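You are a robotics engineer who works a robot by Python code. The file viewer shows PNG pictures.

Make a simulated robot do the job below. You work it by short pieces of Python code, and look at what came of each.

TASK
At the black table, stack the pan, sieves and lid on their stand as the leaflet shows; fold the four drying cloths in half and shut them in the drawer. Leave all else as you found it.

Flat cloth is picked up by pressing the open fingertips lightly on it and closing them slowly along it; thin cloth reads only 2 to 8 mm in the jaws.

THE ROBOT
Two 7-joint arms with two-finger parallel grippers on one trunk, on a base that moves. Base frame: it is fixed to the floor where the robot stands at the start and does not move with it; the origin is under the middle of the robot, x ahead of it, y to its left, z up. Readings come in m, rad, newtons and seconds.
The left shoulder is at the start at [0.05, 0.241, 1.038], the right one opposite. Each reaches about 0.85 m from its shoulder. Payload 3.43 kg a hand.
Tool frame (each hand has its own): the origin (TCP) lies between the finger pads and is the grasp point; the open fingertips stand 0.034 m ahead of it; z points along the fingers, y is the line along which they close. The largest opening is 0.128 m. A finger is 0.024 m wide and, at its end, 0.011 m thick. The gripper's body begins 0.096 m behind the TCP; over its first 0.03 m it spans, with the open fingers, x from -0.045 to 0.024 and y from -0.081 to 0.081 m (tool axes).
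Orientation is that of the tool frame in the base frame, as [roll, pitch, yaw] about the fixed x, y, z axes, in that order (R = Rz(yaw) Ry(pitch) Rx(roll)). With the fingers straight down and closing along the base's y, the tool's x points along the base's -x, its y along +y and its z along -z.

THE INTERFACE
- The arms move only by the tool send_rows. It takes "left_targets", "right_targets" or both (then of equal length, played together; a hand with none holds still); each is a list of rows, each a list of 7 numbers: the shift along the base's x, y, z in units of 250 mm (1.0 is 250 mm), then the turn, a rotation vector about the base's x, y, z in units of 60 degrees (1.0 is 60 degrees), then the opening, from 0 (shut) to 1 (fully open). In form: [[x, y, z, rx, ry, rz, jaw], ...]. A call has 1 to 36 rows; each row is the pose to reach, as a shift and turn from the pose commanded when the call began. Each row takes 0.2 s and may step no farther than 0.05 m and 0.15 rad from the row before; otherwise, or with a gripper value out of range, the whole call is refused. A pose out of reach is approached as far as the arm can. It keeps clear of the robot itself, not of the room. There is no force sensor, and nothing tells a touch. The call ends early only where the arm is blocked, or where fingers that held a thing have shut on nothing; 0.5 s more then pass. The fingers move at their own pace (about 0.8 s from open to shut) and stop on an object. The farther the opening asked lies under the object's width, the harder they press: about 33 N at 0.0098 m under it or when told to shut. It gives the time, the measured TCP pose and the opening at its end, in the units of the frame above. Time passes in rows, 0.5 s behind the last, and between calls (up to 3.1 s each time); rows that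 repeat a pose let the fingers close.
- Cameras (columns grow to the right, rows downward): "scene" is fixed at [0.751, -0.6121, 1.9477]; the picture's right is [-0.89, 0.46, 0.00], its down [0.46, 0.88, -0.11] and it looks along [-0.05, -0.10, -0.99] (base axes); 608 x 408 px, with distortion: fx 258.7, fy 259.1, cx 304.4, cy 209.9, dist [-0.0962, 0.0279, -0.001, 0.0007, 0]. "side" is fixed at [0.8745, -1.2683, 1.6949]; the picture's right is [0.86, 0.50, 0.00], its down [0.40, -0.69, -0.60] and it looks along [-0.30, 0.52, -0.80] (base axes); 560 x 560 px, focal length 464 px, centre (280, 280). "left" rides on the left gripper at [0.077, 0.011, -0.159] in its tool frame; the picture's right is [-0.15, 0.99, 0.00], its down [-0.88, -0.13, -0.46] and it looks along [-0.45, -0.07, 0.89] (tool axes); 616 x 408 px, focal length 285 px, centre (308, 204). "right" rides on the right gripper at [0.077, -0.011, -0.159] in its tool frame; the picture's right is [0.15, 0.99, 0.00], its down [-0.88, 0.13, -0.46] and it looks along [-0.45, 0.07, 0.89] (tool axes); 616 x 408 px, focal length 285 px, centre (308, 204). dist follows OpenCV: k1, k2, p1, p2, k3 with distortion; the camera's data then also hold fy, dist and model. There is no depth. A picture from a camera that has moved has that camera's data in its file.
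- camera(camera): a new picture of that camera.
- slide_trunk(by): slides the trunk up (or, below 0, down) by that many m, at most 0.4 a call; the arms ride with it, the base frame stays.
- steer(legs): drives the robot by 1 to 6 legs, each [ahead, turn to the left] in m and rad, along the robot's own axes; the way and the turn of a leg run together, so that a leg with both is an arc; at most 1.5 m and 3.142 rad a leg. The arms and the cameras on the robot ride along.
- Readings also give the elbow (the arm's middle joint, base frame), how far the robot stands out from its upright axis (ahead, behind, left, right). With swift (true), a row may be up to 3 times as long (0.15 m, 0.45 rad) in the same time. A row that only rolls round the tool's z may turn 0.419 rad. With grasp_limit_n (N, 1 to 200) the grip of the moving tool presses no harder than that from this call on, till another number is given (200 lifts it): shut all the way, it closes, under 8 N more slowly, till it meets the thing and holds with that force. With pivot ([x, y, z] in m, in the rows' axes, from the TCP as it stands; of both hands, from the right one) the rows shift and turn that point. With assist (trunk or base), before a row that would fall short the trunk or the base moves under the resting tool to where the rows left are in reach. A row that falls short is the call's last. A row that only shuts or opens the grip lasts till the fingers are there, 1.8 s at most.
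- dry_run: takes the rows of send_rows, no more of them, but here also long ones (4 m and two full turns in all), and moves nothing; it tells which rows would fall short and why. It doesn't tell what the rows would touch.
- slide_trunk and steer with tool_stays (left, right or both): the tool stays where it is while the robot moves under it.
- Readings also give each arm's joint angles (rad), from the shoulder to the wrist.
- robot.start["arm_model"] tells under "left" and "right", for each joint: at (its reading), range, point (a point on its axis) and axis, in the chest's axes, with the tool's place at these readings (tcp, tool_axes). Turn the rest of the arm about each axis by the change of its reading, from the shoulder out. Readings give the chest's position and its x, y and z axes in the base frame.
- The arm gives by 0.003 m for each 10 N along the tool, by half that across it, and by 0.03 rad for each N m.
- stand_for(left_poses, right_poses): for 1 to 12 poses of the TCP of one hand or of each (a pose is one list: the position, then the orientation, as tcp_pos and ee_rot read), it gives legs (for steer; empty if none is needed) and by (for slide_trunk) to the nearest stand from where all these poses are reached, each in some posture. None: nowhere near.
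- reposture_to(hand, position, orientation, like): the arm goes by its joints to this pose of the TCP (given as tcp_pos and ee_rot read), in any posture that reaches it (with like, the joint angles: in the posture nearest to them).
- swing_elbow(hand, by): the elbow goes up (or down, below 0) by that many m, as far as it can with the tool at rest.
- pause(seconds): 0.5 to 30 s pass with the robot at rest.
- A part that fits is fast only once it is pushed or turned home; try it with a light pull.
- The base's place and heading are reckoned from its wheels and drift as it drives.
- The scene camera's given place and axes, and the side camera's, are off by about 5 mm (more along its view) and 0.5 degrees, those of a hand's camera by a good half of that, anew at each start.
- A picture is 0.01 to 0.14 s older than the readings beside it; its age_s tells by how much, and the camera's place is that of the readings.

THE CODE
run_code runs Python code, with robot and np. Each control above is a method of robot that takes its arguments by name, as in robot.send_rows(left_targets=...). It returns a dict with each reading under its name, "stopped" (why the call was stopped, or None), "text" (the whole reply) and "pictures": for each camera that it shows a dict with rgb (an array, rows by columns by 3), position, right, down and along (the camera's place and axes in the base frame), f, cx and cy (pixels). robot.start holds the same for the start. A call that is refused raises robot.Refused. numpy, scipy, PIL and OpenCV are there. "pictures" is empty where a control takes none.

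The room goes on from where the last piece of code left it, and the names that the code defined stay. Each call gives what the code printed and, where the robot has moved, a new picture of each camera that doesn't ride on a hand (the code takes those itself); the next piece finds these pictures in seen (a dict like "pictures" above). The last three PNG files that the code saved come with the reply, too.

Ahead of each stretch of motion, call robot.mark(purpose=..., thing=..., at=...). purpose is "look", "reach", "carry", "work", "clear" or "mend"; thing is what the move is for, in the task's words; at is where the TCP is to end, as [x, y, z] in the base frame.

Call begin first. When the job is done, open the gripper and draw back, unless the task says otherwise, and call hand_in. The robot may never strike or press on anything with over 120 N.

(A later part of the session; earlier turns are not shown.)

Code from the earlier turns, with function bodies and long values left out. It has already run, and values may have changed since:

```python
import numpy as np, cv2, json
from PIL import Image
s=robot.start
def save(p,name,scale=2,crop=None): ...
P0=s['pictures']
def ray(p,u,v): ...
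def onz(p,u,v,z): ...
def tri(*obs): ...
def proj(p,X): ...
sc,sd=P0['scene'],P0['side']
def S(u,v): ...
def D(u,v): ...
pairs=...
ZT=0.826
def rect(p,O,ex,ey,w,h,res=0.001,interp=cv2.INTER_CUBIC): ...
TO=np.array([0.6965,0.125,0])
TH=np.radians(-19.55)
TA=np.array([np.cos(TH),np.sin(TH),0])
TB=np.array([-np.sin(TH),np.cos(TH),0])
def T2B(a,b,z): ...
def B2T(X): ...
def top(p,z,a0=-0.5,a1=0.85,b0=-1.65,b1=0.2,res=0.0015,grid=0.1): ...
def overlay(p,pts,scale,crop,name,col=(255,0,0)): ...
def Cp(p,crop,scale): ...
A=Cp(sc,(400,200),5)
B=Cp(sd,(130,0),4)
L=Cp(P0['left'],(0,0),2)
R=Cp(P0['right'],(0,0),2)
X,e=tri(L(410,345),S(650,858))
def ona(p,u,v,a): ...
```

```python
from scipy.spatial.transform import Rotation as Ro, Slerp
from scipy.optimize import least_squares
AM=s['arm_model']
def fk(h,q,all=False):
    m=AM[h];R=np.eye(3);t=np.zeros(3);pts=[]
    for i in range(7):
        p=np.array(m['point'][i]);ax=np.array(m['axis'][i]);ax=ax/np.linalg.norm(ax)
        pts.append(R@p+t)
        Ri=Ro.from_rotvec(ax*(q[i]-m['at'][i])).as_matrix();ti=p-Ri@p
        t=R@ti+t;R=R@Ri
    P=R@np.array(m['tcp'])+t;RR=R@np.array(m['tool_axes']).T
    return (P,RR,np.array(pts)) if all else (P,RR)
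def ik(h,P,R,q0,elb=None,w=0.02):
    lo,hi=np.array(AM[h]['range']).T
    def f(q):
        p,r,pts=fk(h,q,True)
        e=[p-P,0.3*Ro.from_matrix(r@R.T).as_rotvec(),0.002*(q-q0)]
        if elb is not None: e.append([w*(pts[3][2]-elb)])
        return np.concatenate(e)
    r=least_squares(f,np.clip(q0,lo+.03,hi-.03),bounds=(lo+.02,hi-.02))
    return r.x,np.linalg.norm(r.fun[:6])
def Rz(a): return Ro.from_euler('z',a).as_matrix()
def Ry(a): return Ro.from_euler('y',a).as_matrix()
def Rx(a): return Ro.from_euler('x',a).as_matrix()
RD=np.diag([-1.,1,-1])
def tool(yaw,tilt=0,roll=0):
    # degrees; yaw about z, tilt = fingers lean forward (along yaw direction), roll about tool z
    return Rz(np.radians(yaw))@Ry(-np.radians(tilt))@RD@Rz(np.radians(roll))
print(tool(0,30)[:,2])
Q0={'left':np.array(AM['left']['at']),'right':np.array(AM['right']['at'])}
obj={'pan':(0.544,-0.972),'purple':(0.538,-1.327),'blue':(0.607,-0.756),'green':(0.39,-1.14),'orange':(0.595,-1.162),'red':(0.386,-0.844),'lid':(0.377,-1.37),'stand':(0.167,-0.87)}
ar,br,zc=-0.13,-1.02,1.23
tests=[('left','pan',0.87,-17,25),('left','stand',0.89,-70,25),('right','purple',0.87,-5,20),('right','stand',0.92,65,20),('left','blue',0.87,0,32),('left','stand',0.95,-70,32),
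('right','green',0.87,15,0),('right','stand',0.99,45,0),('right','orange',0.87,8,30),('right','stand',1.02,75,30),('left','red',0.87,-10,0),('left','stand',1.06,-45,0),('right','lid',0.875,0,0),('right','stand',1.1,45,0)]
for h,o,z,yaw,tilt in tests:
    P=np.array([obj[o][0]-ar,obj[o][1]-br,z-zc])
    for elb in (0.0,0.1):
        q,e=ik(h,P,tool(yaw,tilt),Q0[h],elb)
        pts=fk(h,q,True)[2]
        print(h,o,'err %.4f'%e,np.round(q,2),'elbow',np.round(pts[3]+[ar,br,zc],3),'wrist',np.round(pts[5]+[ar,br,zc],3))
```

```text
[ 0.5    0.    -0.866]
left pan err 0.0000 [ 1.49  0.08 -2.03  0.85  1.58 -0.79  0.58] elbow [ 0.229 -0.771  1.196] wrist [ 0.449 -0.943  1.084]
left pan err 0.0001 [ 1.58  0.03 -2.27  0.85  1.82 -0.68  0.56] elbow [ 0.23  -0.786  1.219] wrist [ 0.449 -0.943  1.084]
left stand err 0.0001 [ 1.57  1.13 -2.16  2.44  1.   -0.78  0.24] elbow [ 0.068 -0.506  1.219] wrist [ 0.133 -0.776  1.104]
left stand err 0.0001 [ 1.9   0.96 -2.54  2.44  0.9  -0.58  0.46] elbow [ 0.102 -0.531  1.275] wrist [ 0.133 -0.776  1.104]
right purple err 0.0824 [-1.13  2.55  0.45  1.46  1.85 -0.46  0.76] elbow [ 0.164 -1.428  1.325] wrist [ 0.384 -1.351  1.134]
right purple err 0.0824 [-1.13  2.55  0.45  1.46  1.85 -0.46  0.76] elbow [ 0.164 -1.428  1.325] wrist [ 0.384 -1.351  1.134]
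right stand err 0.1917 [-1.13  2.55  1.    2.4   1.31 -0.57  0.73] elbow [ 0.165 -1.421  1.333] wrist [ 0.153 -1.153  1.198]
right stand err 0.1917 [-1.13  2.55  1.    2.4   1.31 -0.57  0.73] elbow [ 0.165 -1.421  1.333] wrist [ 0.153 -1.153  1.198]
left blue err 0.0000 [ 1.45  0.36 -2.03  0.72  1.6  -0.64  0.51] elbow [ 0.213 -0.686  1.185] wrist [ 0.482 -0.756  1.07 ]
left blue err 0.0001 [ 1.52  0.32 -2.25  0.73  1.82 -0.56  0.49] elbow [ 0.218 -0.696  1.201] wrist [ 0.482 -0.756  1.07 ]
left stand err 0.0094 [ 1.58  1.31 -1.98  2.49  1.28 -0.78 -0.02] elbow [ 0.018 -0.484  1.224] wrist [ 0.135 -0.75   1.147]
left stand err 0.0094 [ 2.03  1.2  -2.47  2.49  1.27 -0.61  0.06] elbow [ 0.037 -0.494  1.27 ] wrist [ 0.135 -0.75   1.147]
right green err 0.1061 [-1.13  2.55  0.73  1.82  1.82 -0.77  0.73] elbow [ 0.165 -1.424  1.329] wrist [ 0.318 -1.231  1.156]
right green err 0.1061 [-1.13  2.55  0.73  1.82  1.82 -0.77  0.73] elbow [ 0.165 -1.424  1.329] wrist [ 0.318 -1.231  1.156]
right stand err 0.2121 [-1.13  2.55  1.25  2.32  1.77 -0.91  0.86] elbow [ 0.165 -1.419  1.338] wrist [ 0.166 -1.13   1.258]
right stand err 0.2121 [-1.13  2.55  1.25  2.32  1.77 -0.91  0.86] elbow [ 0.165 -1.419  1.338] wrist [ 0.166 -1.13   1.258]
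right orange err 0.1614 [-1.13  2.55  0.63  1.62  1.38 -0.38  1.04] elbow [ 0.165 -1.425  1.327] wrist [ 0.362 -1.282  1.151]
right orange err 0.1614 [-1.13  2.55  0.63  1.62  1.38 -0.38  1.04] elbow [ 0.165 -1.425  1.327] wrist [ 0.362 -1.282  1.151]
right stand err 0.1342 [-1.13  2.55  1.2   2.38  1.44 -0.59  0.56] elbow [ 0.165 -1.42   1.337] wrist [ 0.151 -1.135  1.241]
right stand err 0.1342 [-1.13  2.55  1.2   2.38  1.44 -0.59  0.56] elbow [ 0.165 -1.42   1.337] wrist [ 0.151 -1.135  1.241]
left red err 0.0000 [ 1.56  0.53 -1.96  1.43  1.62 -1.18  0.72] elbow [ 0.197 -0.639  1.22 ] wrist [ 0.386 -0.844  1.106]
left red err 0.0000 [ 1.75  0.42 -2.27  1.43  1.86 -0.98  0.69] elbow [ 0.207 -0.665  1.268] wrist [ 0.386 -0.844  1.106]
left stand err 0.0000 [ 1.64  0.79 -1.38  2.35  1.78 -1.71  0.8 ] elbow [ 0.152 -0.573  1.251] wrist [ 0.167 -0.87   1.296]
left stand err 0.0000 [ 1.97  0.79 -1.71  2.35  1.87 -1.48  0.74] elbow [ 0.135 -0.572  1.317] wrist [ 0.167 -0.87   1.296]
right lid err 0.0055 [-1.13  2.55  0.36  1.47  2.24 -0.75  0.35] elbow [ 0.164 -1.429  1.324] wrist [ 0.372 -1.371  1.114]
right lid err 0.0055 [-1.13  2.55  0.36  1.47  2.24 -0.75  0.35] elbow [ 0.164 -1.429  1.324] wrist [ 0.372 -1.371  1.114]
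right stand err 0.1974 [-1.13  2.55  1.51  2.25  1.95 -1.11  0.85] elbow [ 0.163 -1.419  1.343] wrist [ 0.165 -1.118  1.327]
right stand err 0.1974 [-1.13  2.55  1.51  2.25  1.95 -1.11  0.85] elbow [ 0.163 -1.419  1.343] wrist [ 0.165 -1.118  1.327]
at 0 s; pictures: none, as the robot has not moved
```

```python
QN=Q0['left'].copy()
ar,br,zc=-0.13,-1.03,1.23
tests=[('left','pan',0.87,-19,25),('left','stand',0.89,-90,25),('right','purple',0.87,-5,20),('right','stand',0.92,65,20),('left','blue',0.87,0,30),('left','stand',0.95,-95,30),
('right','green',0.87,15,0),('right','stand',0.99,45,0),('right','orange',0.87,8,30),('right','stand',1.02,75,30),('left','red',0.87,-10,0),('left','stand',1.06,-45,0),('right','lid',0.875,0,0),('right','stand',1.1,45,0)]
for h,o,z,yaw,tilt in tests:
    P=np.array([obj[o][0]-ar,obj[o][1]-br,z-zc])
    q,e=ik(h,P,tool(yaw,tilt),QN,0.05)
    pts=fk(h,q,True)[2]
    print(h,o,'err %.4f'%e,np.round(q,2),'elbow',np.round(pts[3]+[ar,br,zc],3),'wrist',np.round(pts[5]+[ar,br,zc],3))
for el in (0.03,0.08,0.15):
    q,e=ik('right',np.array([0.5,-0.22,-0.03]),tool(0,25),QN,el,0.1);print(q,e,fk('right',q,True)[2][3])
last=dict(s)
def rd(r):
    global last
    last=r;return r
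def pose(h,r=None):
    r=r or last
    return np.array(r[h+'_tcp_pos'],float),Ro.from_euler('xyz',r[h+'_ee_rot']).as_matrix()
def rpy(R): return Ro.from_matrix(R).as_euler('xyz').tolist()
p,R=pose('right');p1=np.array([0.5,-0.22,1.008]);R1=tool(0,25)
rows=[list((p1-p)/.25)+list(Ro.from_matrix(R1@R.T).as_rotvec()/(np.pi/3))+[1.0]]
p2=np.array([0.668,-0.297,0.678]);rows.append(list((p2-p)/.25)+list(Ro.from_matrix(tool(-5,20)@R.T).as_rotvec()/(np.pi/3))+[1.0])
print(robot.dry_run(right_targets=rows)['text'])
```

```text
left pan err 0.0001 [ 1.54  0.09 -2.15  0.87  1.71 -0.72  0.52] elbow [ 0.23  -0.777  1.21 ] wrist [ 0.45  -0.94   1.084]
left stand err 0.0001 [ 1.75  1.09 -2.3   2.33  1.4  -0.69 -0.4 ] elbow [ 0.076 -0.521  1.245] wrist [ 0.167 -0.77   1.104]
right purple err 0.0000 [ 1.58  0.5  -2.16  0.98  1.71 -0.8   0.61] elbow [ 0.2   -1.405  1.221] wrist [ 0.458 -1.32   1.092]
right stand err 0.0000 [ 1.7  -0.16 -1.94  1.84  1.27 -0.94  1.  ] elbow [ 0.222 -1.204  1.262] wrist [ 0.133 -0.943  1.142]
left blue err 0.0001 [ 1.47  0.33 -2.1   0.65  1.77 -0.66  0.39] elbow [ 0.216 -0.703  1.188] wrist [ 0.489 -0.756  1.074]
left stand err 0.0001 [ 1.71  1.25 -2.04  2.36  1.7  -0.87 -0.69] elbow [ 0.036 -0.501  1.237] wrist [ 0.177 -0.752  1.154]
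right green err 0.0000 [ 1.64  0.31 -2.11  1.34  1.78 -1.09  0.7 ] elbow [ 0.221 -1.348  1.242] wrist [ 0.39  -1.14   1.106]
right stand err 0.0000 [ 1.74 -0.29 -1.71  1.51  1.75 -1.39  0.99] elbow [ 0.208 -1.164  1.276] wrist [ 0.167 -0.87   1.226]
right orange err 0.0001 [ 1.49  0.13 -2.16  0.7   1.71 -0.66  0.55] elbow [ 0.228 -1.294  1.194] wrist [ 0.478 -1.178  1.074]
right stand err 0.0000 [ 1.72  0.05 -1.7   2.02  1.29 -1.    0.78] elbow [ 0.228 -1.266  1.273] wrist [ 0.136 -0.984  1.224]
left red err 0.0000 [ 1.66  0.5  -2.13  1.44  1.74 -1.08  0.69] elbow [ 0.199 -0.654  1.245] wrist [ 0.386 -0.844  1.106]
left stand err 0.0000 [ 1.81  0.84 -1.55  2.36  1.83 -1.6   0.74] elbow [ 0.135 -0.571  1.284] wrist [ 0.167 -0.87   1.296]
right lid err 0.0000 [ 1.69  0.85 -2.15  1.45  1.72 -1.1   0.55] elbow [ 0.137 -1.493  1.245] wrist [ 0.377 -1.37   1.111]
right stand err 0.0000 [ 1.79 -0.28 -1.41  1.45  1.77 -1.69  0.98] elbow [ 0.204 -1.166  1.297] wrist [ 0.167 -0.87   1.336]
[ 1.6704  0.7915 -1.0776  1.8629  1.4096 -1.8718  0.9887] 2.064970205705361e-05 [ 0.2784 -0.4492  0.0324]
[ 1.9343  0.8519 -1.4188  1.8629  1.5527 -1.6775  1.0065] 2.5055449570522716e-05 [ 0.2537 -0.4613  0.0807]
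[ 2.3245  0.8264 -1.9149  1.8628  1.7464 -1.4092  0.9854] 3.777808257863015e-05 [ 0.218  -0.4563  0.1484]
right hand would fall short: row 2 (row 2: joint 1, 2 at its end (1 is at the shoulder); short by 0.107 m and 0.035 rad; another posture of the arm reaches the last pose; with assist the robot looks for a place from which the rows are in reach)
at 0 s; pictures: scene, side
```

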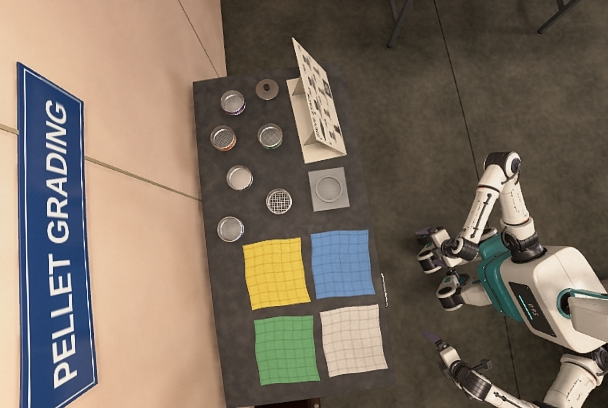

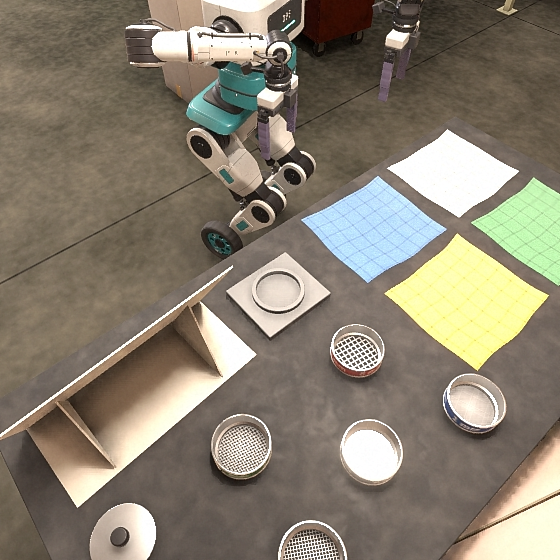

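```python
from scipy.interpolate import PchipInterpolator
CMD={h:[*pose(h),1.0] for h in('left','right')}
def sync(hs=('left','right')):
    for h in hs: CMD[h][0],CMD[h][1]=pose(h)
def plan(h,wps,v=0.22,w=0.65,acc=0.45):
    """wps: dicts/tuples (pos,R,jaw,v). returns list of (p,R,jaw) at 0.2 s"""
    p0,R0,j0=CMD[h];Ps=[np.array(p0)];Rs=[np.zeros(3)];Js=[j0];Vs=[];Rl=R0
    for wp in wps:
        wp=list(wp)+[None]*(4-len(wp))
        Ps.append(np.array(wp[0],float) if wp[0] is not None else Ps[-1])
        Rl=wp[1] if wp[1] is not None else Rl
        Rs.append(Ro.from_matrix(Rl@R0.T).as_rotvec());Js.append(wp[2] if wp[2] is not None else Js[-1]);Vs.append(wp[3] or v)
    Y=np.column_stack([np.array(Ps),np.array(Rs),np.array(Js)])
    d=np.maximum(np.linalg.norm(np.diff(Y[:,:3],axis=0),axis=1),np.linalg.norm(np.diff(Y[:,3:6],axis=0),axis=1)*0.3)+1e-4
    u=np.r_[0,np.cumsum(d)];F=PchipInterpolator(u,Y)
    uu=np.linspace(0,u[-1],600);YY=F(uu)
    dp=np.linalg.norm(np.diff(YY[:,:3],axis=0),axis=1);dr=np.linalg.norm(np.diff(YY[:,3:6],axis=0),axis=1)
    ds=np.maximum(dp,dr*v/w)+1e-9
    vm=np.array(Vs)[np.clip(np.searchsorted(u,uu[:-1],side='right')-1,0,len(Vs)-1)]
    vv=np.r_[0.0,np.minimum(vm[:-1],vm[1:]),0.0]
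    for i in range(1,len(vv)): vv[i]=min(vv[i],np.sqrt(vv[i-1]**2+2*acc*ds[i-1]))
    for i in range(len(vv)-2,-1,-1): vv[i]=min(vv[i],np.sqrt(vv[i+1]**2+2*acc*ds[i]))
    t=np.r_[0,np.cumsum(2*ds/(vv[:-1]+vv[1:]+1e-9))]
    n=max(1,int(np.ceil(t[-1]/0.2)))
    out=F(np.interp(np.arange(1,n+1)*t[-1]/n,t,uu))
    return [(y[:3],Ro.from_rotvec(y[3:6]).as_matrix()@R0,float(np.clip(y[6],0,1))) for y in out]
def torows(h,tr):
    p0,R0,_=CMD[h]
    return [[*map(float,(p-p0)/.25),*map(float,Ro.from_matrix(R@R0.T).as_rotvec()/(np.pi/3)),float(j)] for p,R,j in tr]
def show(r=None):
    r=r or last
    for h in('left','right'):
        print(h,'T',np.round(B2T(r[h+'_tcp_pos']),4),'rot',np.round(np.degrees(r[h+'_ee_rot']),1),'gap',r[h+'_finger_gap'],'elbowT',np.round(B2T(r[h+'_elbow']),3),'q',np.round(r[h+'_joint angles'],2))
    print('t',r['time_s'],'stopped',r['stopped'],'base',r['robot x, y, heading'],'chest',r['chest position'])
def run(left=None,right=None,dry=False,**kw):
    trs={h:list(t) for h,t in(('left',left),('right',right)) if t is not None}
    n=max(len(t) for t in trs.values())
    for t in trs.values(): t+= [t[-1]]*(n-len(t))
    if dry:
        idx=np.unique(np.linspace(0,n-1,min(n,36)).round().astype(int))
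        print(n,'rows;',robot.dry_run(**{h+'_targets':torows(h,[t[i] for i in idx]) for h,t in trs.items()})['text']);return
    for i in range(0,n,36):
        r=rd(robot.send_rows(**{h+'_targets':torows(h,t[i:i+36]) for h,t in trs.items()},**kw))
        for h,t in trs.items(): CMD[h]=list(t[i:i+36][-1])
        if r['stopped']:
            print('STOPPED',r['stopped']);sync(trs.keys());break
    return r
def hold(h,n,jaw=None,after=None):
    p,R,j=after[-1] if after else CMD[h]
    return [(p,R,j if jaw is None else jaw)]*n
robot.mark(purpose='reach',thing='pan and sieves',at=[0.5085,0.0055,1.147])
rd(robot.slide_trunk(by=0.19));sync();show()
robot.mark(purpose='reach',thing='pan',at=[0.5,0.2,1.1])
run(left=plan('left',[([0.5,0.2,1.10],tool(0,25))]));show()
robot.mark(purpose='reach',thing='leaflet and sieves',at=[0.5,-0.22,1.2])
rd(robot.reposture_to(hand='right',position=[0.5,-0.22,1.2],orientation=rpy(tool(0,25)),like=[1.93,0.85,-1.42,1.86,1.55,-1.68,1.0]));sync();show()
print(last['text'])
```

```text
left T [-0.1373 -0.1755  1.1462] rot [-180.     0.  -179.9] gap 0.128 elbowT [-0.377 -0.     1.335] q [ 1.93  0.1  -1.63  1.12  1.91 -1.7   1.04]
right T [-0.1953 -0.5688  1.1055] rot [-179.8   -0.1  179.9] gap 0.128 elbowT [-0.366 -0.814  1.362] q [-0.07  2.01  0.29  2.2   2.04 -1.48  0.68]
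t 2.9 stopped None base [-0.0015, -0.0022, -0.002] chest [0.0001, -0.0, 1.2271]
left T [-0.2098  0.005   1.101 ] rot [-180.    24.9  179.8] gap 0.128 elbowT [-0.53   0.169  1.306] q [ 1.95  0.86 -1.73  2.    1.45 -1.4   1.15]
right T [-0.1952 -0.5686  1.1061] rot [-179.8   -0.1  179.9] gap 0.128 elbowT [-0.366 -0.814  1.362] q [-0.07  2.01  0.29  2.2   2.04 -1.48  0.68]
t 4.7 stopped None base [-0.0015, -0.0022, -0.002] chest [0.0001, 0.0, 1.228]
left T [-0.2101  0.0048  1.1011] rot [-180.    24.8  179.8] gap 0.128 elbowT [-0.53   0.169  1.305] q [ 1.95  0.85 -1.73  2.    1.46 -1.4   1.15]
right T [-0.0698 -0.3904  1.1997] rot [-179.9   25.  -179.9] gap 0.128 elbowT [-0.217 -0.698  1.302] q [ 1.9   0.84 -1.36  1.86  1.53 -1.71  1.  ]
t 8.7 stopped None base [-0.0015, -0.0022, -0.002] chest [0.0001, 0.0002, 1.2271]
time_s: 8.7
left_tcp_pos: [0.5001, 0.1998, 1.1011]
left_ee_rot: [-3.142, 0.433, 3.138]
left_finger_gap: 0.128
left_joint angles: [1.951, 0.853, -1.733, 1.995, 1.456, -1.401, 1.152]
left_elbow: [0.254, 0.462, 1.305]
right_tcp_pos: [0.5001, -0.2195, 1.1997]
right_ee_rot: [-3.14, 0.436, -3.14]
right_finger_gap: 0.128
right_joint angles: [1.897, 0.843, -1.363, 1.857, 1.534, -1.712, 1.004]
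right_elbow: [0.258, -0.46, 1.302]
trunk travel left (down, up): [-0.399, 0.002]
robot x, y, heading: [-0.0015, -0.0022, -0.002]
stands out: [0.52, 0.28, 0.52, 0.52]
chest position: [0.0001, 0.0002, 1.2271]
chest axes: [[1.0, 0.0, -0.0001], [0.0, 1.0, -0.0002], [0.0001, 0.0002, 1.0]]
at 9 s; pictures: scene, side
```

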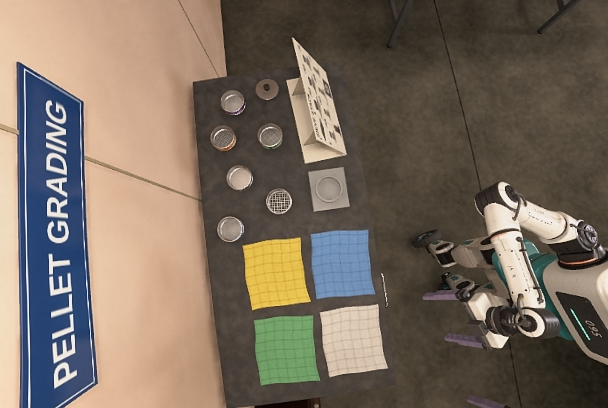

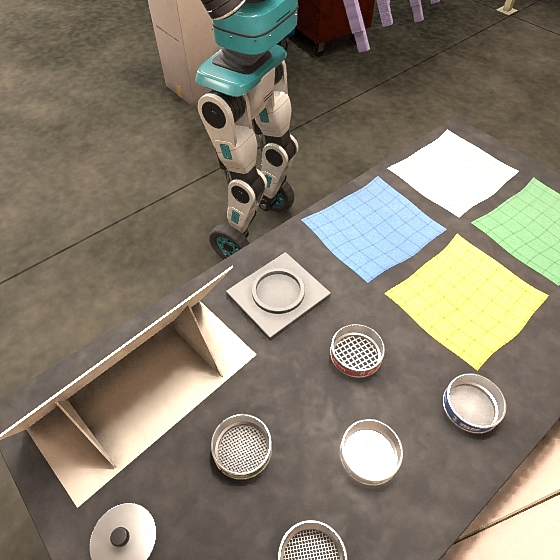

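```python
PICS={}
def cam(c,key=None):
    r=robot.camera(camera=c);p=r['pictures'][c]
    if c in('left','right'):
        p['tcp'],p['R']=pose(c,r) if c+'_tcp_pos' in r else pose(c)
    if key: PICS[key]=p
    return p
def saveup(p,name,scale=2):
    save(p['rgb'][::-1,::-1],name,scale)
pl=cam('left','l1');pr=cam('right','r1');sd1=cam('side','sd1');sc1=cam('scene','sc1')
save(pr,'r.png',2)
# overlay lines of constant x on the hip's right side plane y=-0.2 and centre plane
ls=[]
for x in(0,0.05,0.1,0.15):
    ls.append(np.array([[x,-0.2,z] for z in np.linspace(0.7,1.0,5)]))
for z in(0.7,0.826,0.9,1.0): ls.append(np.array([[x,-0.2,z] for x in np.linspace(0,0.15,5)]))
overlay(sd1,ls,5,(170,0,330,180),'b.png')
print(pl.keys())
```

```text
dict_keys(['position', 'right', 'down', 'along', 'f', 'cx', 'cy', 'age_s', 'rgb', 'tcp', 'R'])
at 9 s; pictures: r.png, b.png
```

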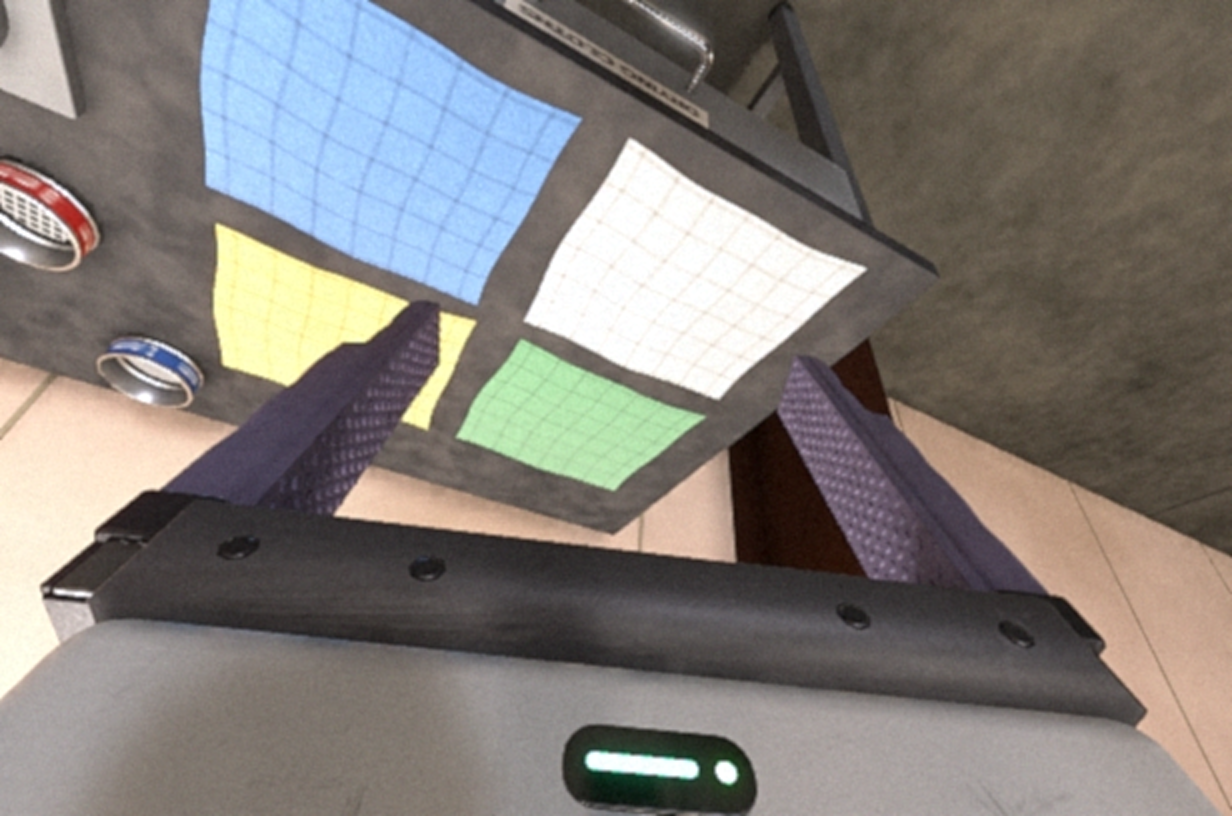

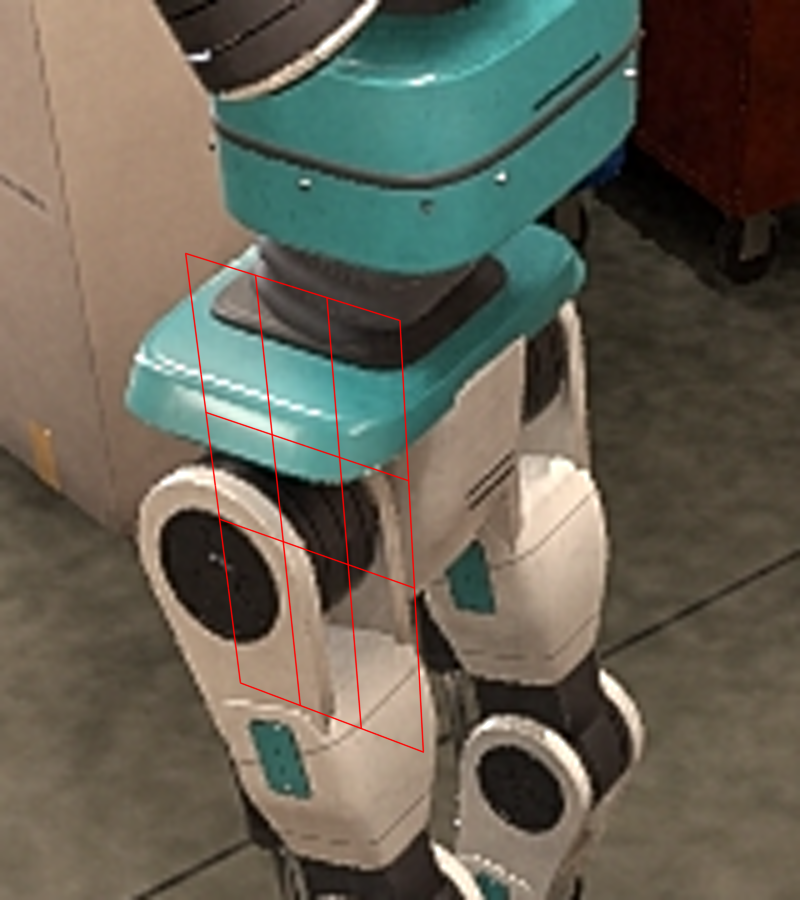

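```python
B=Cp(sd1,(170,0),5)
def ony(p,u,v,y):
    o,d=ray(p,u,v);return o+d*(y-o[1])/d[1]
def sym(pa,pb):
    def f(x): return np.r_[proj(pa[0],[x[0],-x[1],x[2]])[0]-pa[1:],proj(pb[0],[x[0],x[1],x[2]])[0]-pb[1:]]
    r=least_squares(f,[0.1,0.1,0.85]);return r.x,np.round(r.fun,1)
print('waist screws',sym(B(501,177),B(630,73)))
print('plate corners',sym(B(362,478),B(583,283)))
print('hip hub',ony(*B(220,573),-0.187),'knee hub L',ony(*B(521,787),0.065))
for y in(0.06,0.08,0.1): print(y,'box left edge',ony(*B(524,340),y),ony(*B(519,520),y),'right',ony(*B(412,590),-y))
overlay(sd1,[],10,(215,55,305,135),'b.png');overlay(sc1,[],6,(400,200,570,350),'a.png')
```

```text
waist screws (array([0.1449, 0.0777, 1.0282]), array([ 0.1,  0.1, -0.1, -0.1]))
plate corners (array([0.0758, 0.1428, 0.8476]), array([ 0.1,  0.1, -0.1, -0.1]))
hip hub [-0.0159 -0.187   0.7731] knee hub L [0.0664 0.065  0.4548]
0.06 box left edge [0.0766 0.06   0.8446] [0.0708 0.06   0.7045] right [ 0.0532 -0.06    0.7094]
0.08 box left edge [0.0646 0.08   0.8318] [0.0587 0.08   0.6896] right [ 0.0668 -0.08    0.7258]
0.1 box left edge [0.0526 0.1    0.819 ] [0.0466 0.1    0.6747] right [ 0.0804 -0.1     0.7421]
at 9 s; pictures: b.png, a.png
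```

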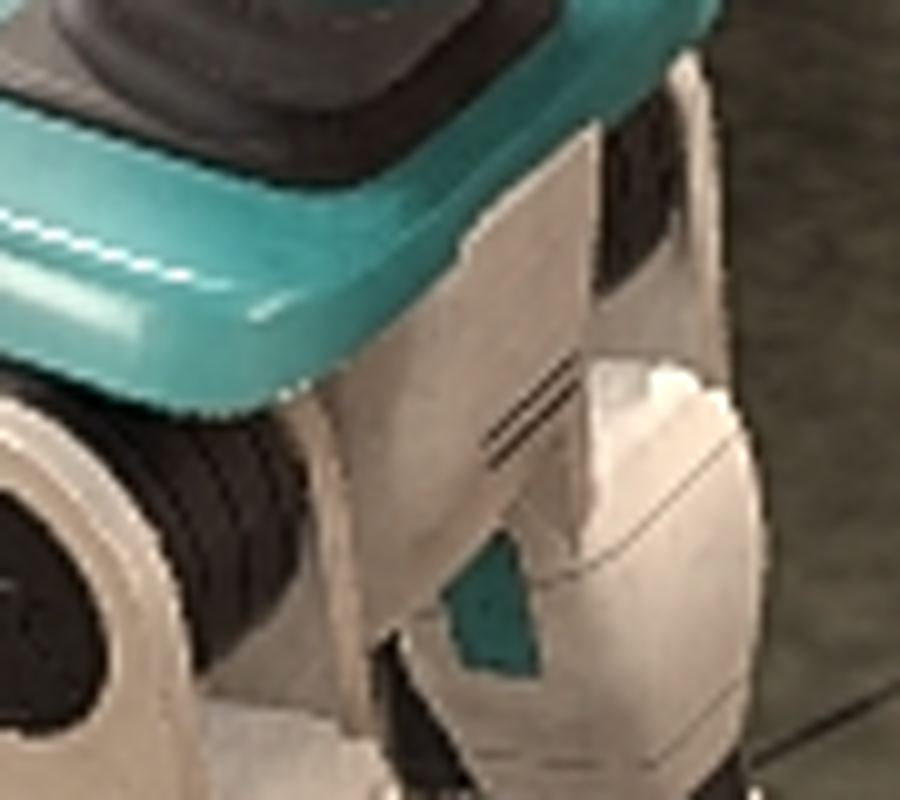

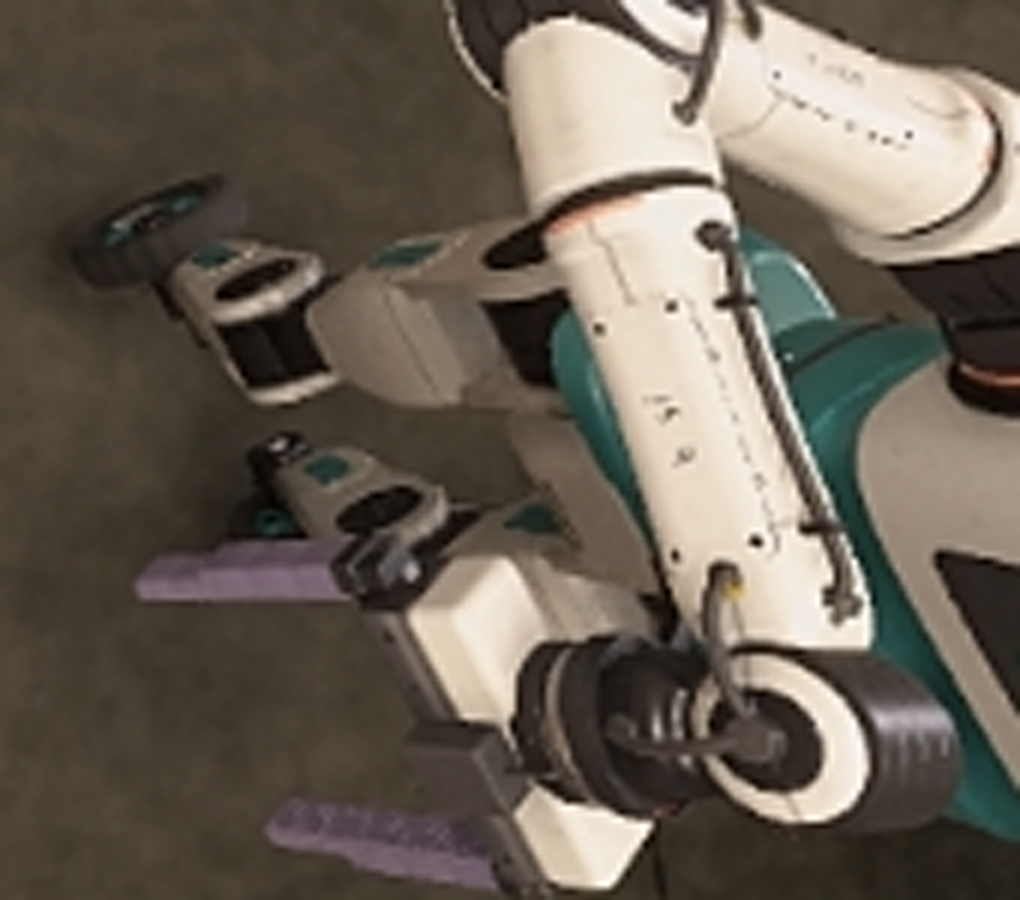

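```python
def baseT(r=None):
    x,y,th=(r or last)['robot x, y, heading'];t=B2T([x,y,0]);return np.array([t[0],t[1],th-TH])
def sim(p,legs):
    a,b,th=p
    for d,t in legs:
        if abs(t)<1e-6: a+=d*np.cos(th);b+=d*np.sin(th)
        else: a+=d/t*(np.sin(th+t)-np.sin(th));b-=d/t*(np.cos(th+t)-np.cos(th))
        th+=t
    return np.array([a,b,th])
b0=baseT();print(b0)
def mk(x): return [[0,x[0]],[x[1],0],[0.15*abs(b0[2]+x[0]),-(b0[2]+x[0])]]
r=least_squares(lambda x:sim(b0,mk(x))[:2]-[-0.43,-1.03],[-1.8,0.5]);legs=[[float(a),float(b)] for a,b in mk(r.x)];print(legs)
robot.mark(purpose='reach',thing='leaflet, pan and sieves',at=T2B(0.07,-1.25,1.2).tolist())
rd(robot.steer(legs=legs));sync();show();print(baseT())
pr=cam('right','r2');pl=cam('left','l2');saveup(pr,'r.png');saveup(pl,'l.png')
```

```text
[-0.6152 -0.3534  0.3392]
[[0.0, -1.84388866243205], [0.5376473391435194, 0.0], [0.22570151905007377, 1.5046767936671586]]
left T [ 0.0639 -0.8739  1.1006] rot [-179.9   24.8  156.7] gap 0.128 elbowT [-0.166 -0.596  1.304] q [ 1.95  0.86 -1.73  2.    1.45 -1.4   1.15]
right T [ 0.0376 -1.2933  1.2002] rot [179.9  25.  156.9] gap 0.128 elbowT [-0.22  -1.517  1.301] q [ 1.89  0.84 -1.36  1.86  1.53 -1.71  1.  ]
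t 20.2 stopped None base [-0.0737, -0.707, -0.404] chest [-0.0739, -0.707, 1.2271]
[-0.4474 -1.0418 -0.0628]
at 20 s; pictures: scene, side, r.png, l.png
```

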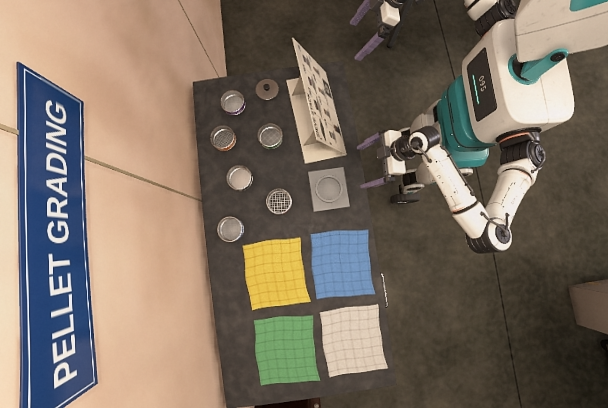

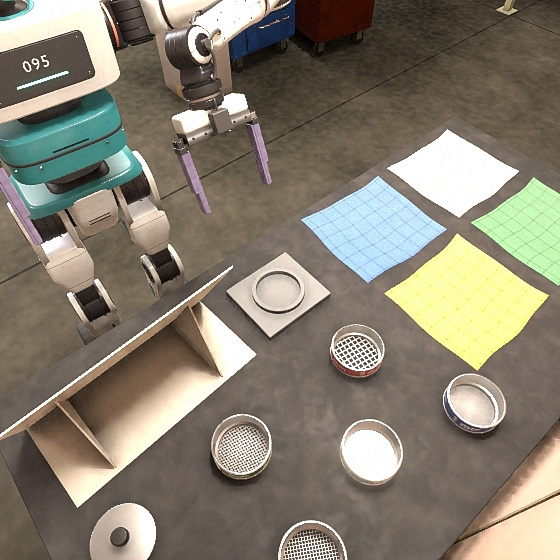

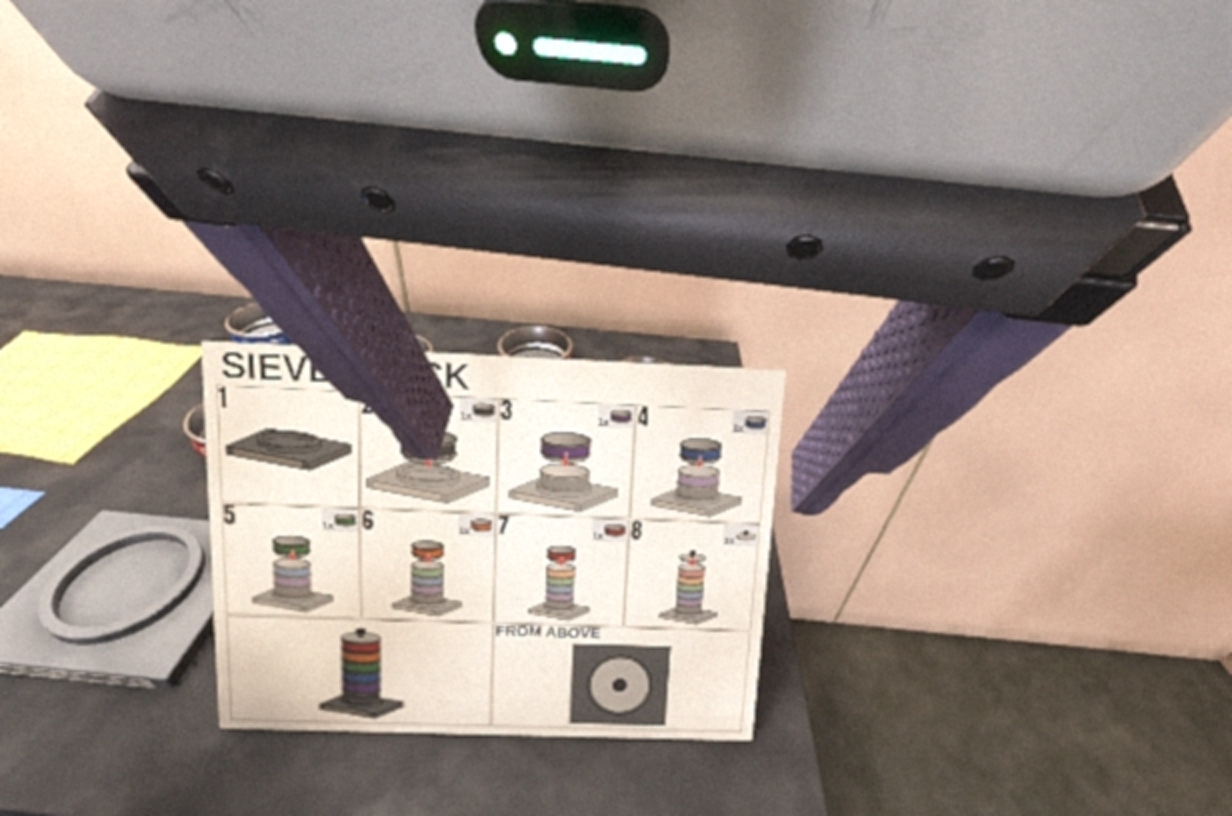

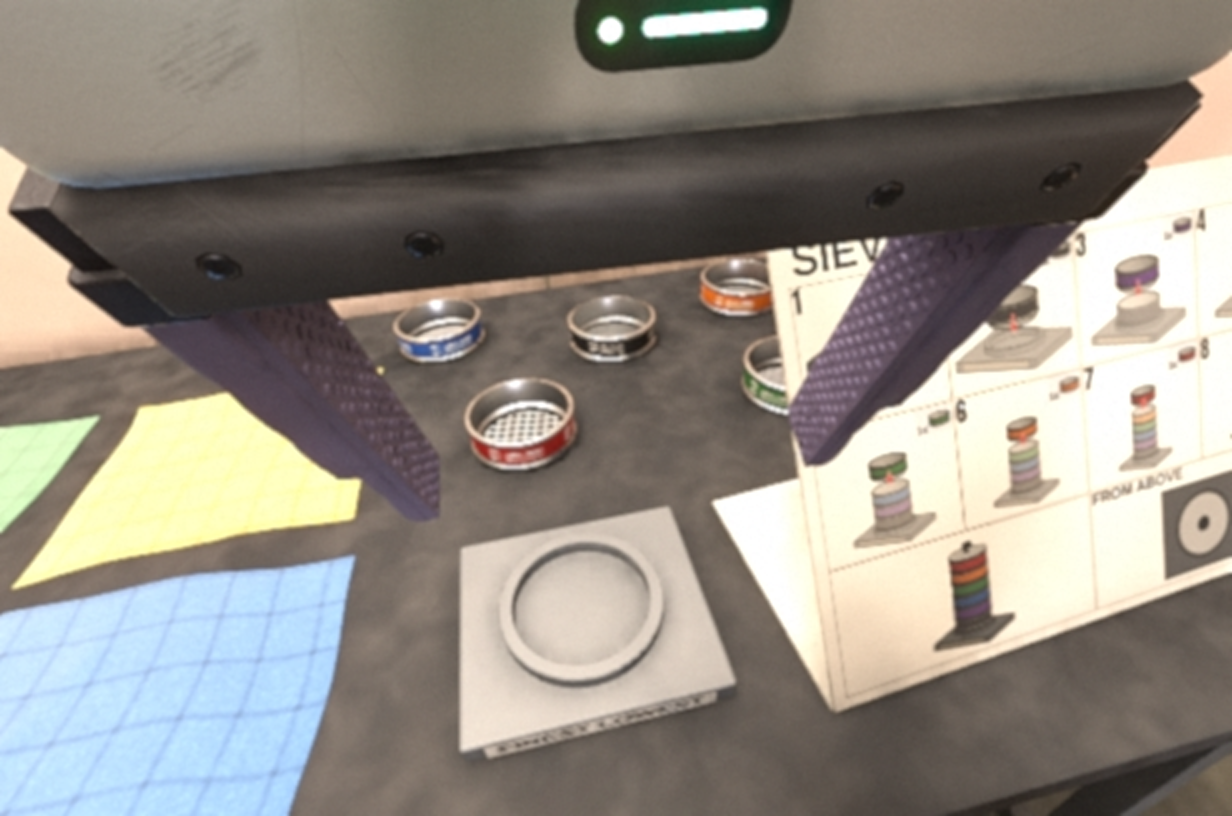

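```python
save(pr['rgb'][::-1,::-1],'a.png',4,(95,165,400,375))
def U(p,scale=2,off=(0,0)):
    H,W=p['rgb'].shape[:2]
    return lambda u,v:(p,W-1-(off[0]+(u+.5)/scale-.5),H-1-(off[1]+(v+.5)/scale-.5))
L=U(PICS['l2']);R=U(PICS['r2'])
for n,o,z in [('stand nl',L(459,750),0.843),('stand nr',L(735,684),0.843),('stand fl',L(461,548),0.843),('stand fr',L(668,507),0.843),('blue fr',L(355,557),0.827),('yel nr',L(356,518),0.827),('yel nl',L(14,587),0.827),('leaf base',L(712,501),0.83),('edge',L(1231,735),.826),('edge',L(905,814),.826),
 ('R stand fl',R(101,511),0.843),('R stand nr',R(176,678),0.843),('R far corner',R(737,343),0.826),('R right edge',R(825,810),0.826),('R blue fr',R(43,491),0.827),('R yel nr',R(72,461),.827)]:
    print(n,B2T(onz(*o,z)))
print('tri stand fl',*tri(L(461,548),R(101,511)));print('tri stand nr',*tri(L(735,684),R(176,678)));print('tri blue fr',*tri(L(355,557),R(43,491)));print('tri leaf bl',*tri(L(836,712),R(220,727)))
R1=Cp(PICS['r1'],(0,0),2)
for n,uv in {'near-left corner':(938,274),'far-left corner':(613,533),'blue nl':(581,120),'blue fr':(206,185),'yel nr':(217,224),'white nr':(630,139),'white nl':(866,268)}.items(): print(n,B2T(onz(*R1(*uv),0.826)))
print('stand fl r1',B2T(onz(*R1(76,116),0.843)))
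```

```text
stand nl [ 0.0894 -0.7685  0.843 ]
stand nr [ 0.0898 -0.943   0.843 ]
stand fl [ 0.2434 -0.7679  0.843 ]
stand fr [ 0.2441 -0.9418  0.843 ]
blue fr [ 0.2696 -0.6754  0.827 ]
yel nr [ 0.3151 -0.6694  0.827 ]
yel nl [ 0.3083 -0.3926  0.827 ]
leaf base [ 0.2523 -0.9843  0.83  ]
edge [ 0.0025 -1.2221  0.826 ]
edge [ 0.0074 -1.013   0.826 ]
R stand fl [ 0.2499 -0.7792  0.843 ]
R stand nr [ 0.0983 -0.9612  0.843 ]
R far corner [ 0.7214 -1.4694  0.826 ]
R right edge [ 0.0608 -1.4712  0.826 ]
R blue fr [ 0.2801 -0.6834  0.827 ]
R yel nr [ 0.3259 -0.6767  0.827 ]
tri stand fl [ 0.6849 -0.6815  0.8277] [0.0019 0.0019]
tri stand nr [ 0.4759 -0.8028  0.8231] [0.0038 0.0038]
tri blue fr [ 0.7451 -0.5996  0.811 ] [0.0034 0.0034]
tri leaf bl [ 0.427  -0.8456  0.8223] [0.0033 0.0033]
near-left corner [-0.002  -0.0125  0.826 ]
far-left corner [ 0.7143 -0.019   0.826 ]
blue nl [ 0.0345 -0.3961  0.826 ]
blue fr [ 0.2687 -0.6906  0.826 ]
yel nr [ 0.3141 -0.6828  0.826 ]
white nr [ 0.0286 -0.3523  0.826 ]
white nl [ 0.0282 -0.0795  0.826 ]
stand fl r1 [ 0.2347 -0.7806  0.843 ]
at 20 s; pictures: a.png
```

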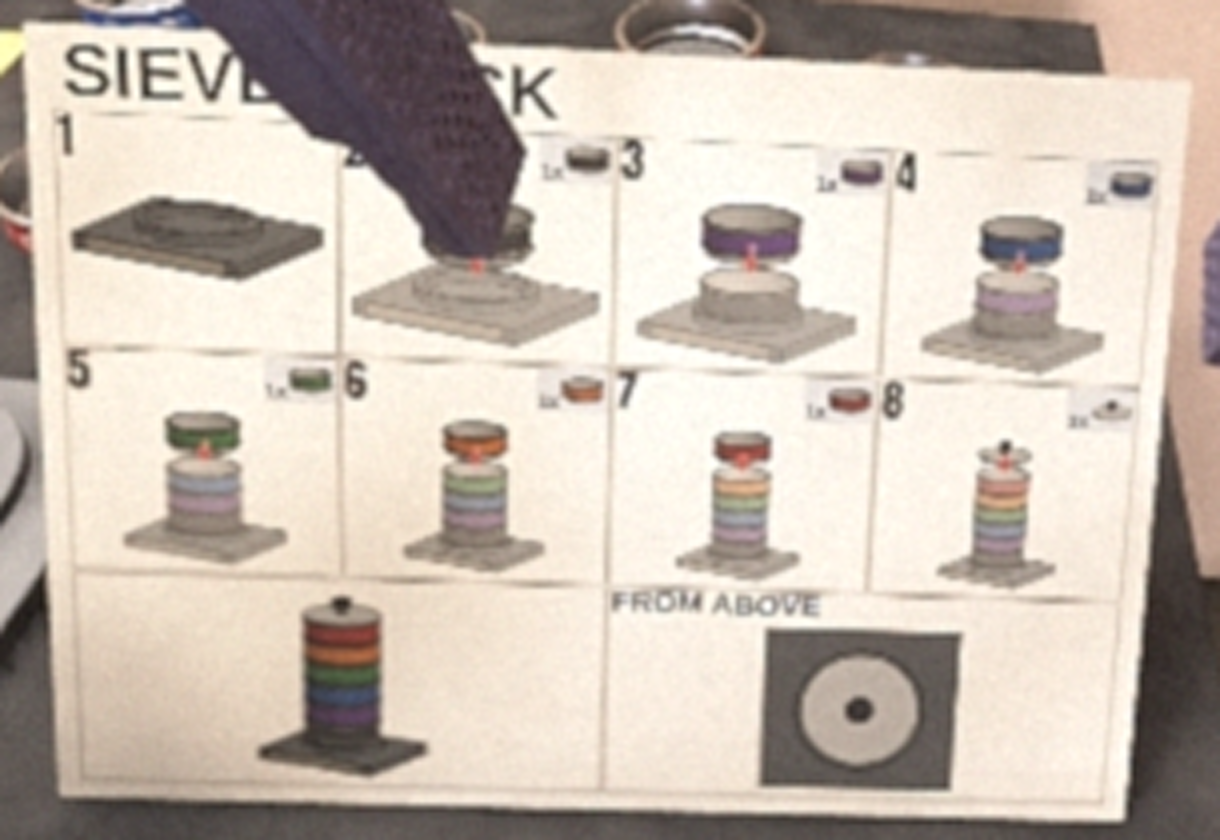

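```python
b0=baseT()
def mk(x): return [[x[0],x[1]],[x[0],-b0[2]-x[1]]]
r=least_squares(lambda x:sim(b0,mk(x))[:2]-[-0.135,-1.025],[0.16,0.1]);legs=[[float(a),float(b)] for a,b in mk(r.x)];print(legs)
robot.mark(purpose='reach',thing='pan and sieves',at=T2B(0.365,-0.825,1.1).tolist())
rd(robot.steer(legs=legs));sync();show();print(baseT())
pr=cam('right','r3');pl=cam('left','l3');cam('side','sd3');cam('scene','sc3');saveup(pr,'r.png');saveup(pl,'l.png')
```

```text
[[0.1566321985115122, 0.20141050739736646], [0.1566321985115122, -0.1386223761622579]]
left T [ 0.3673 -0.8274  1.1002] rot [-179.9   24.8  160.1] gap 0.128 elbowT [ 0.121 -0.564  1.304] q [ 1.95  0.86 -1.73  2.    1.45 -1.4   1.15]
right T [ 0.3663 -1.2469  1.1996] rot [179.9  25.  160.4] gap 0.128 elbowT [ 0.123 -1.487  1.301] q [ 1.89  0.84 -1.36  1.86  1.53 -1.71  1.  ]
t 22.9 stopped None base [0.2278, -0.7945, -0.348] chest [0.228, -0.7971, 1.2271]
[-0.134  -1.0233 -0.0068]
at 23 s; pictures: scene, side, r.png, l.png
```

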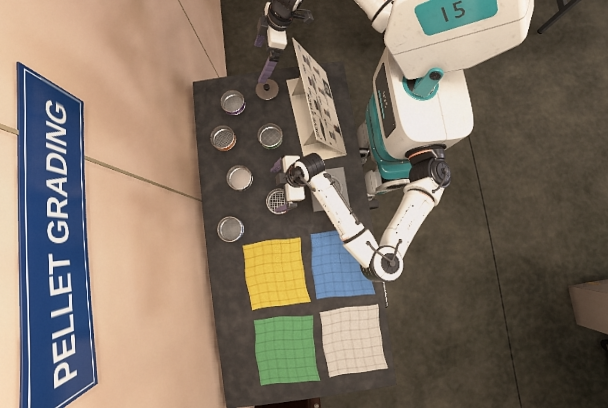

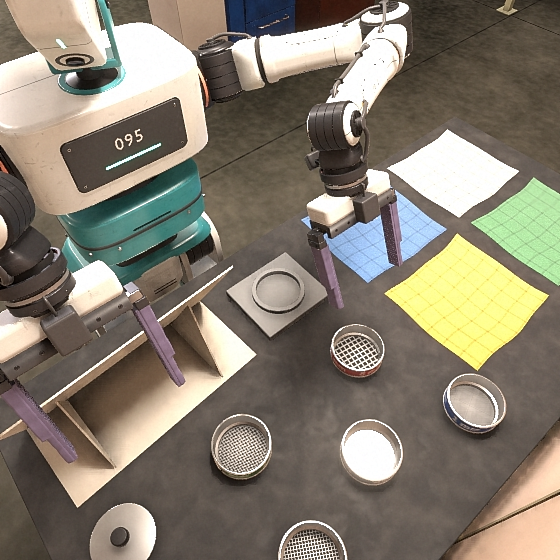

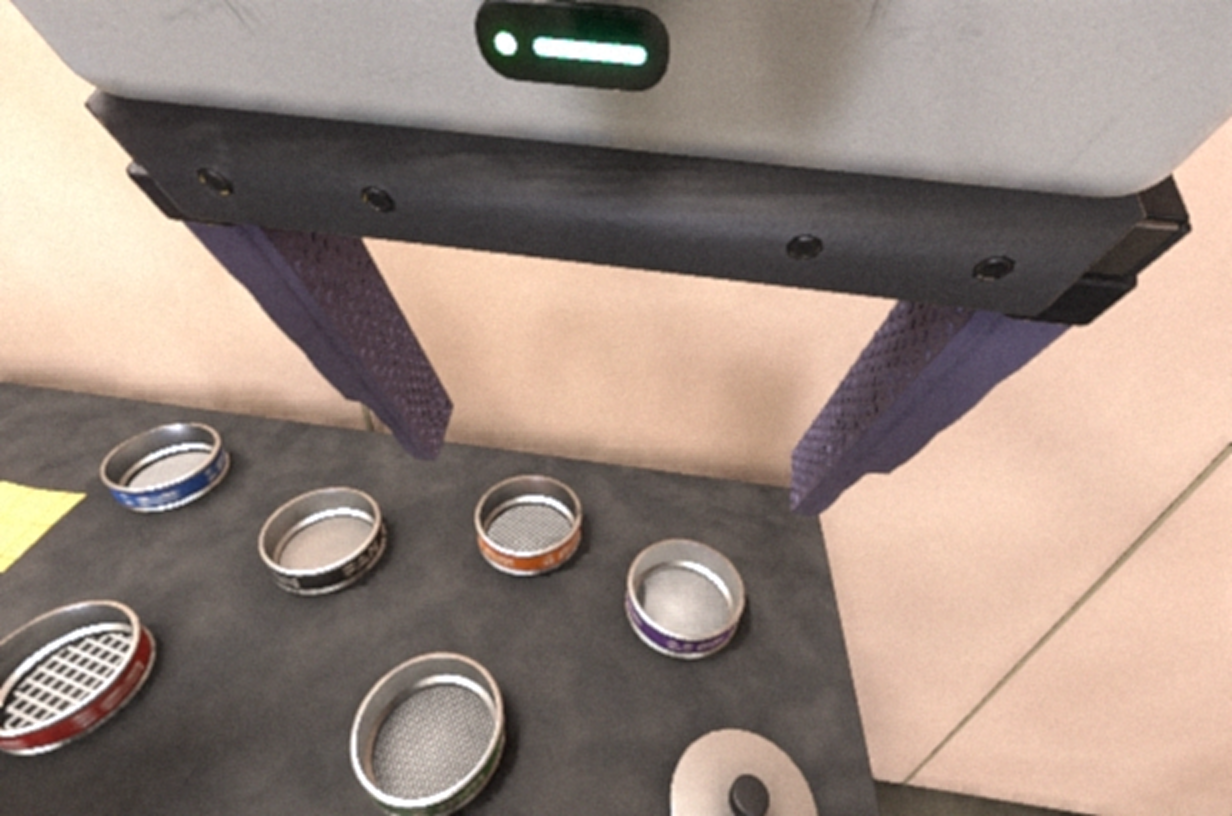

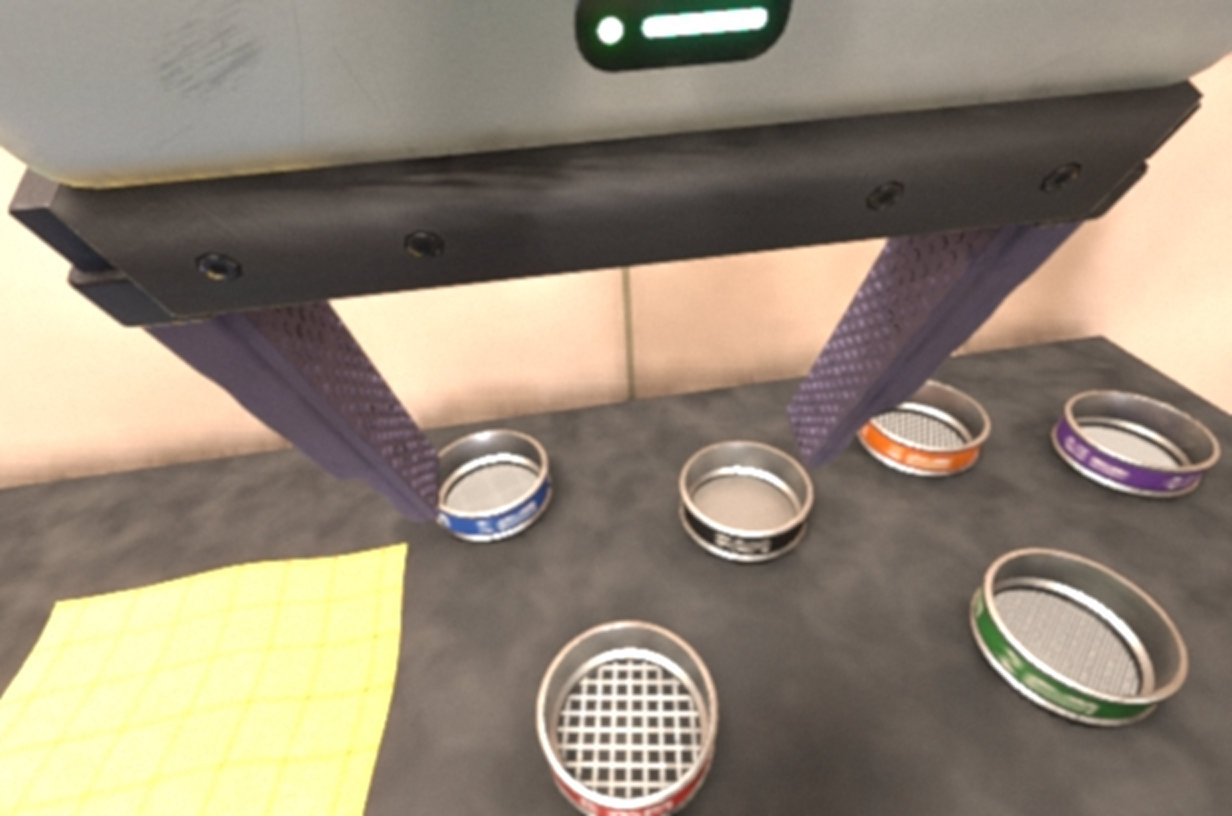

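```python
def patch(p,c,z,half=0.075,res=0.0005):
    return rect(p,T2B(c[0]+half,c[1]+half,z),-TB,-TA,2*half,2*half,res)
rowsim=[]
for k in('l3','r3','sd3'):
    rowsim.append(np.hstack([patch(PICS[k],obj[o],0.862) for o in('pan','red','green','purple','blue')]))
Image.fromarray(np.vstack(rowsim)).save('a.png')
save(PICS['l3']['rgb'][::-1,::-1],'b.png',6,(470,180,616,380))
```

```text
at 23 s; pictures: a.png, b.png
```

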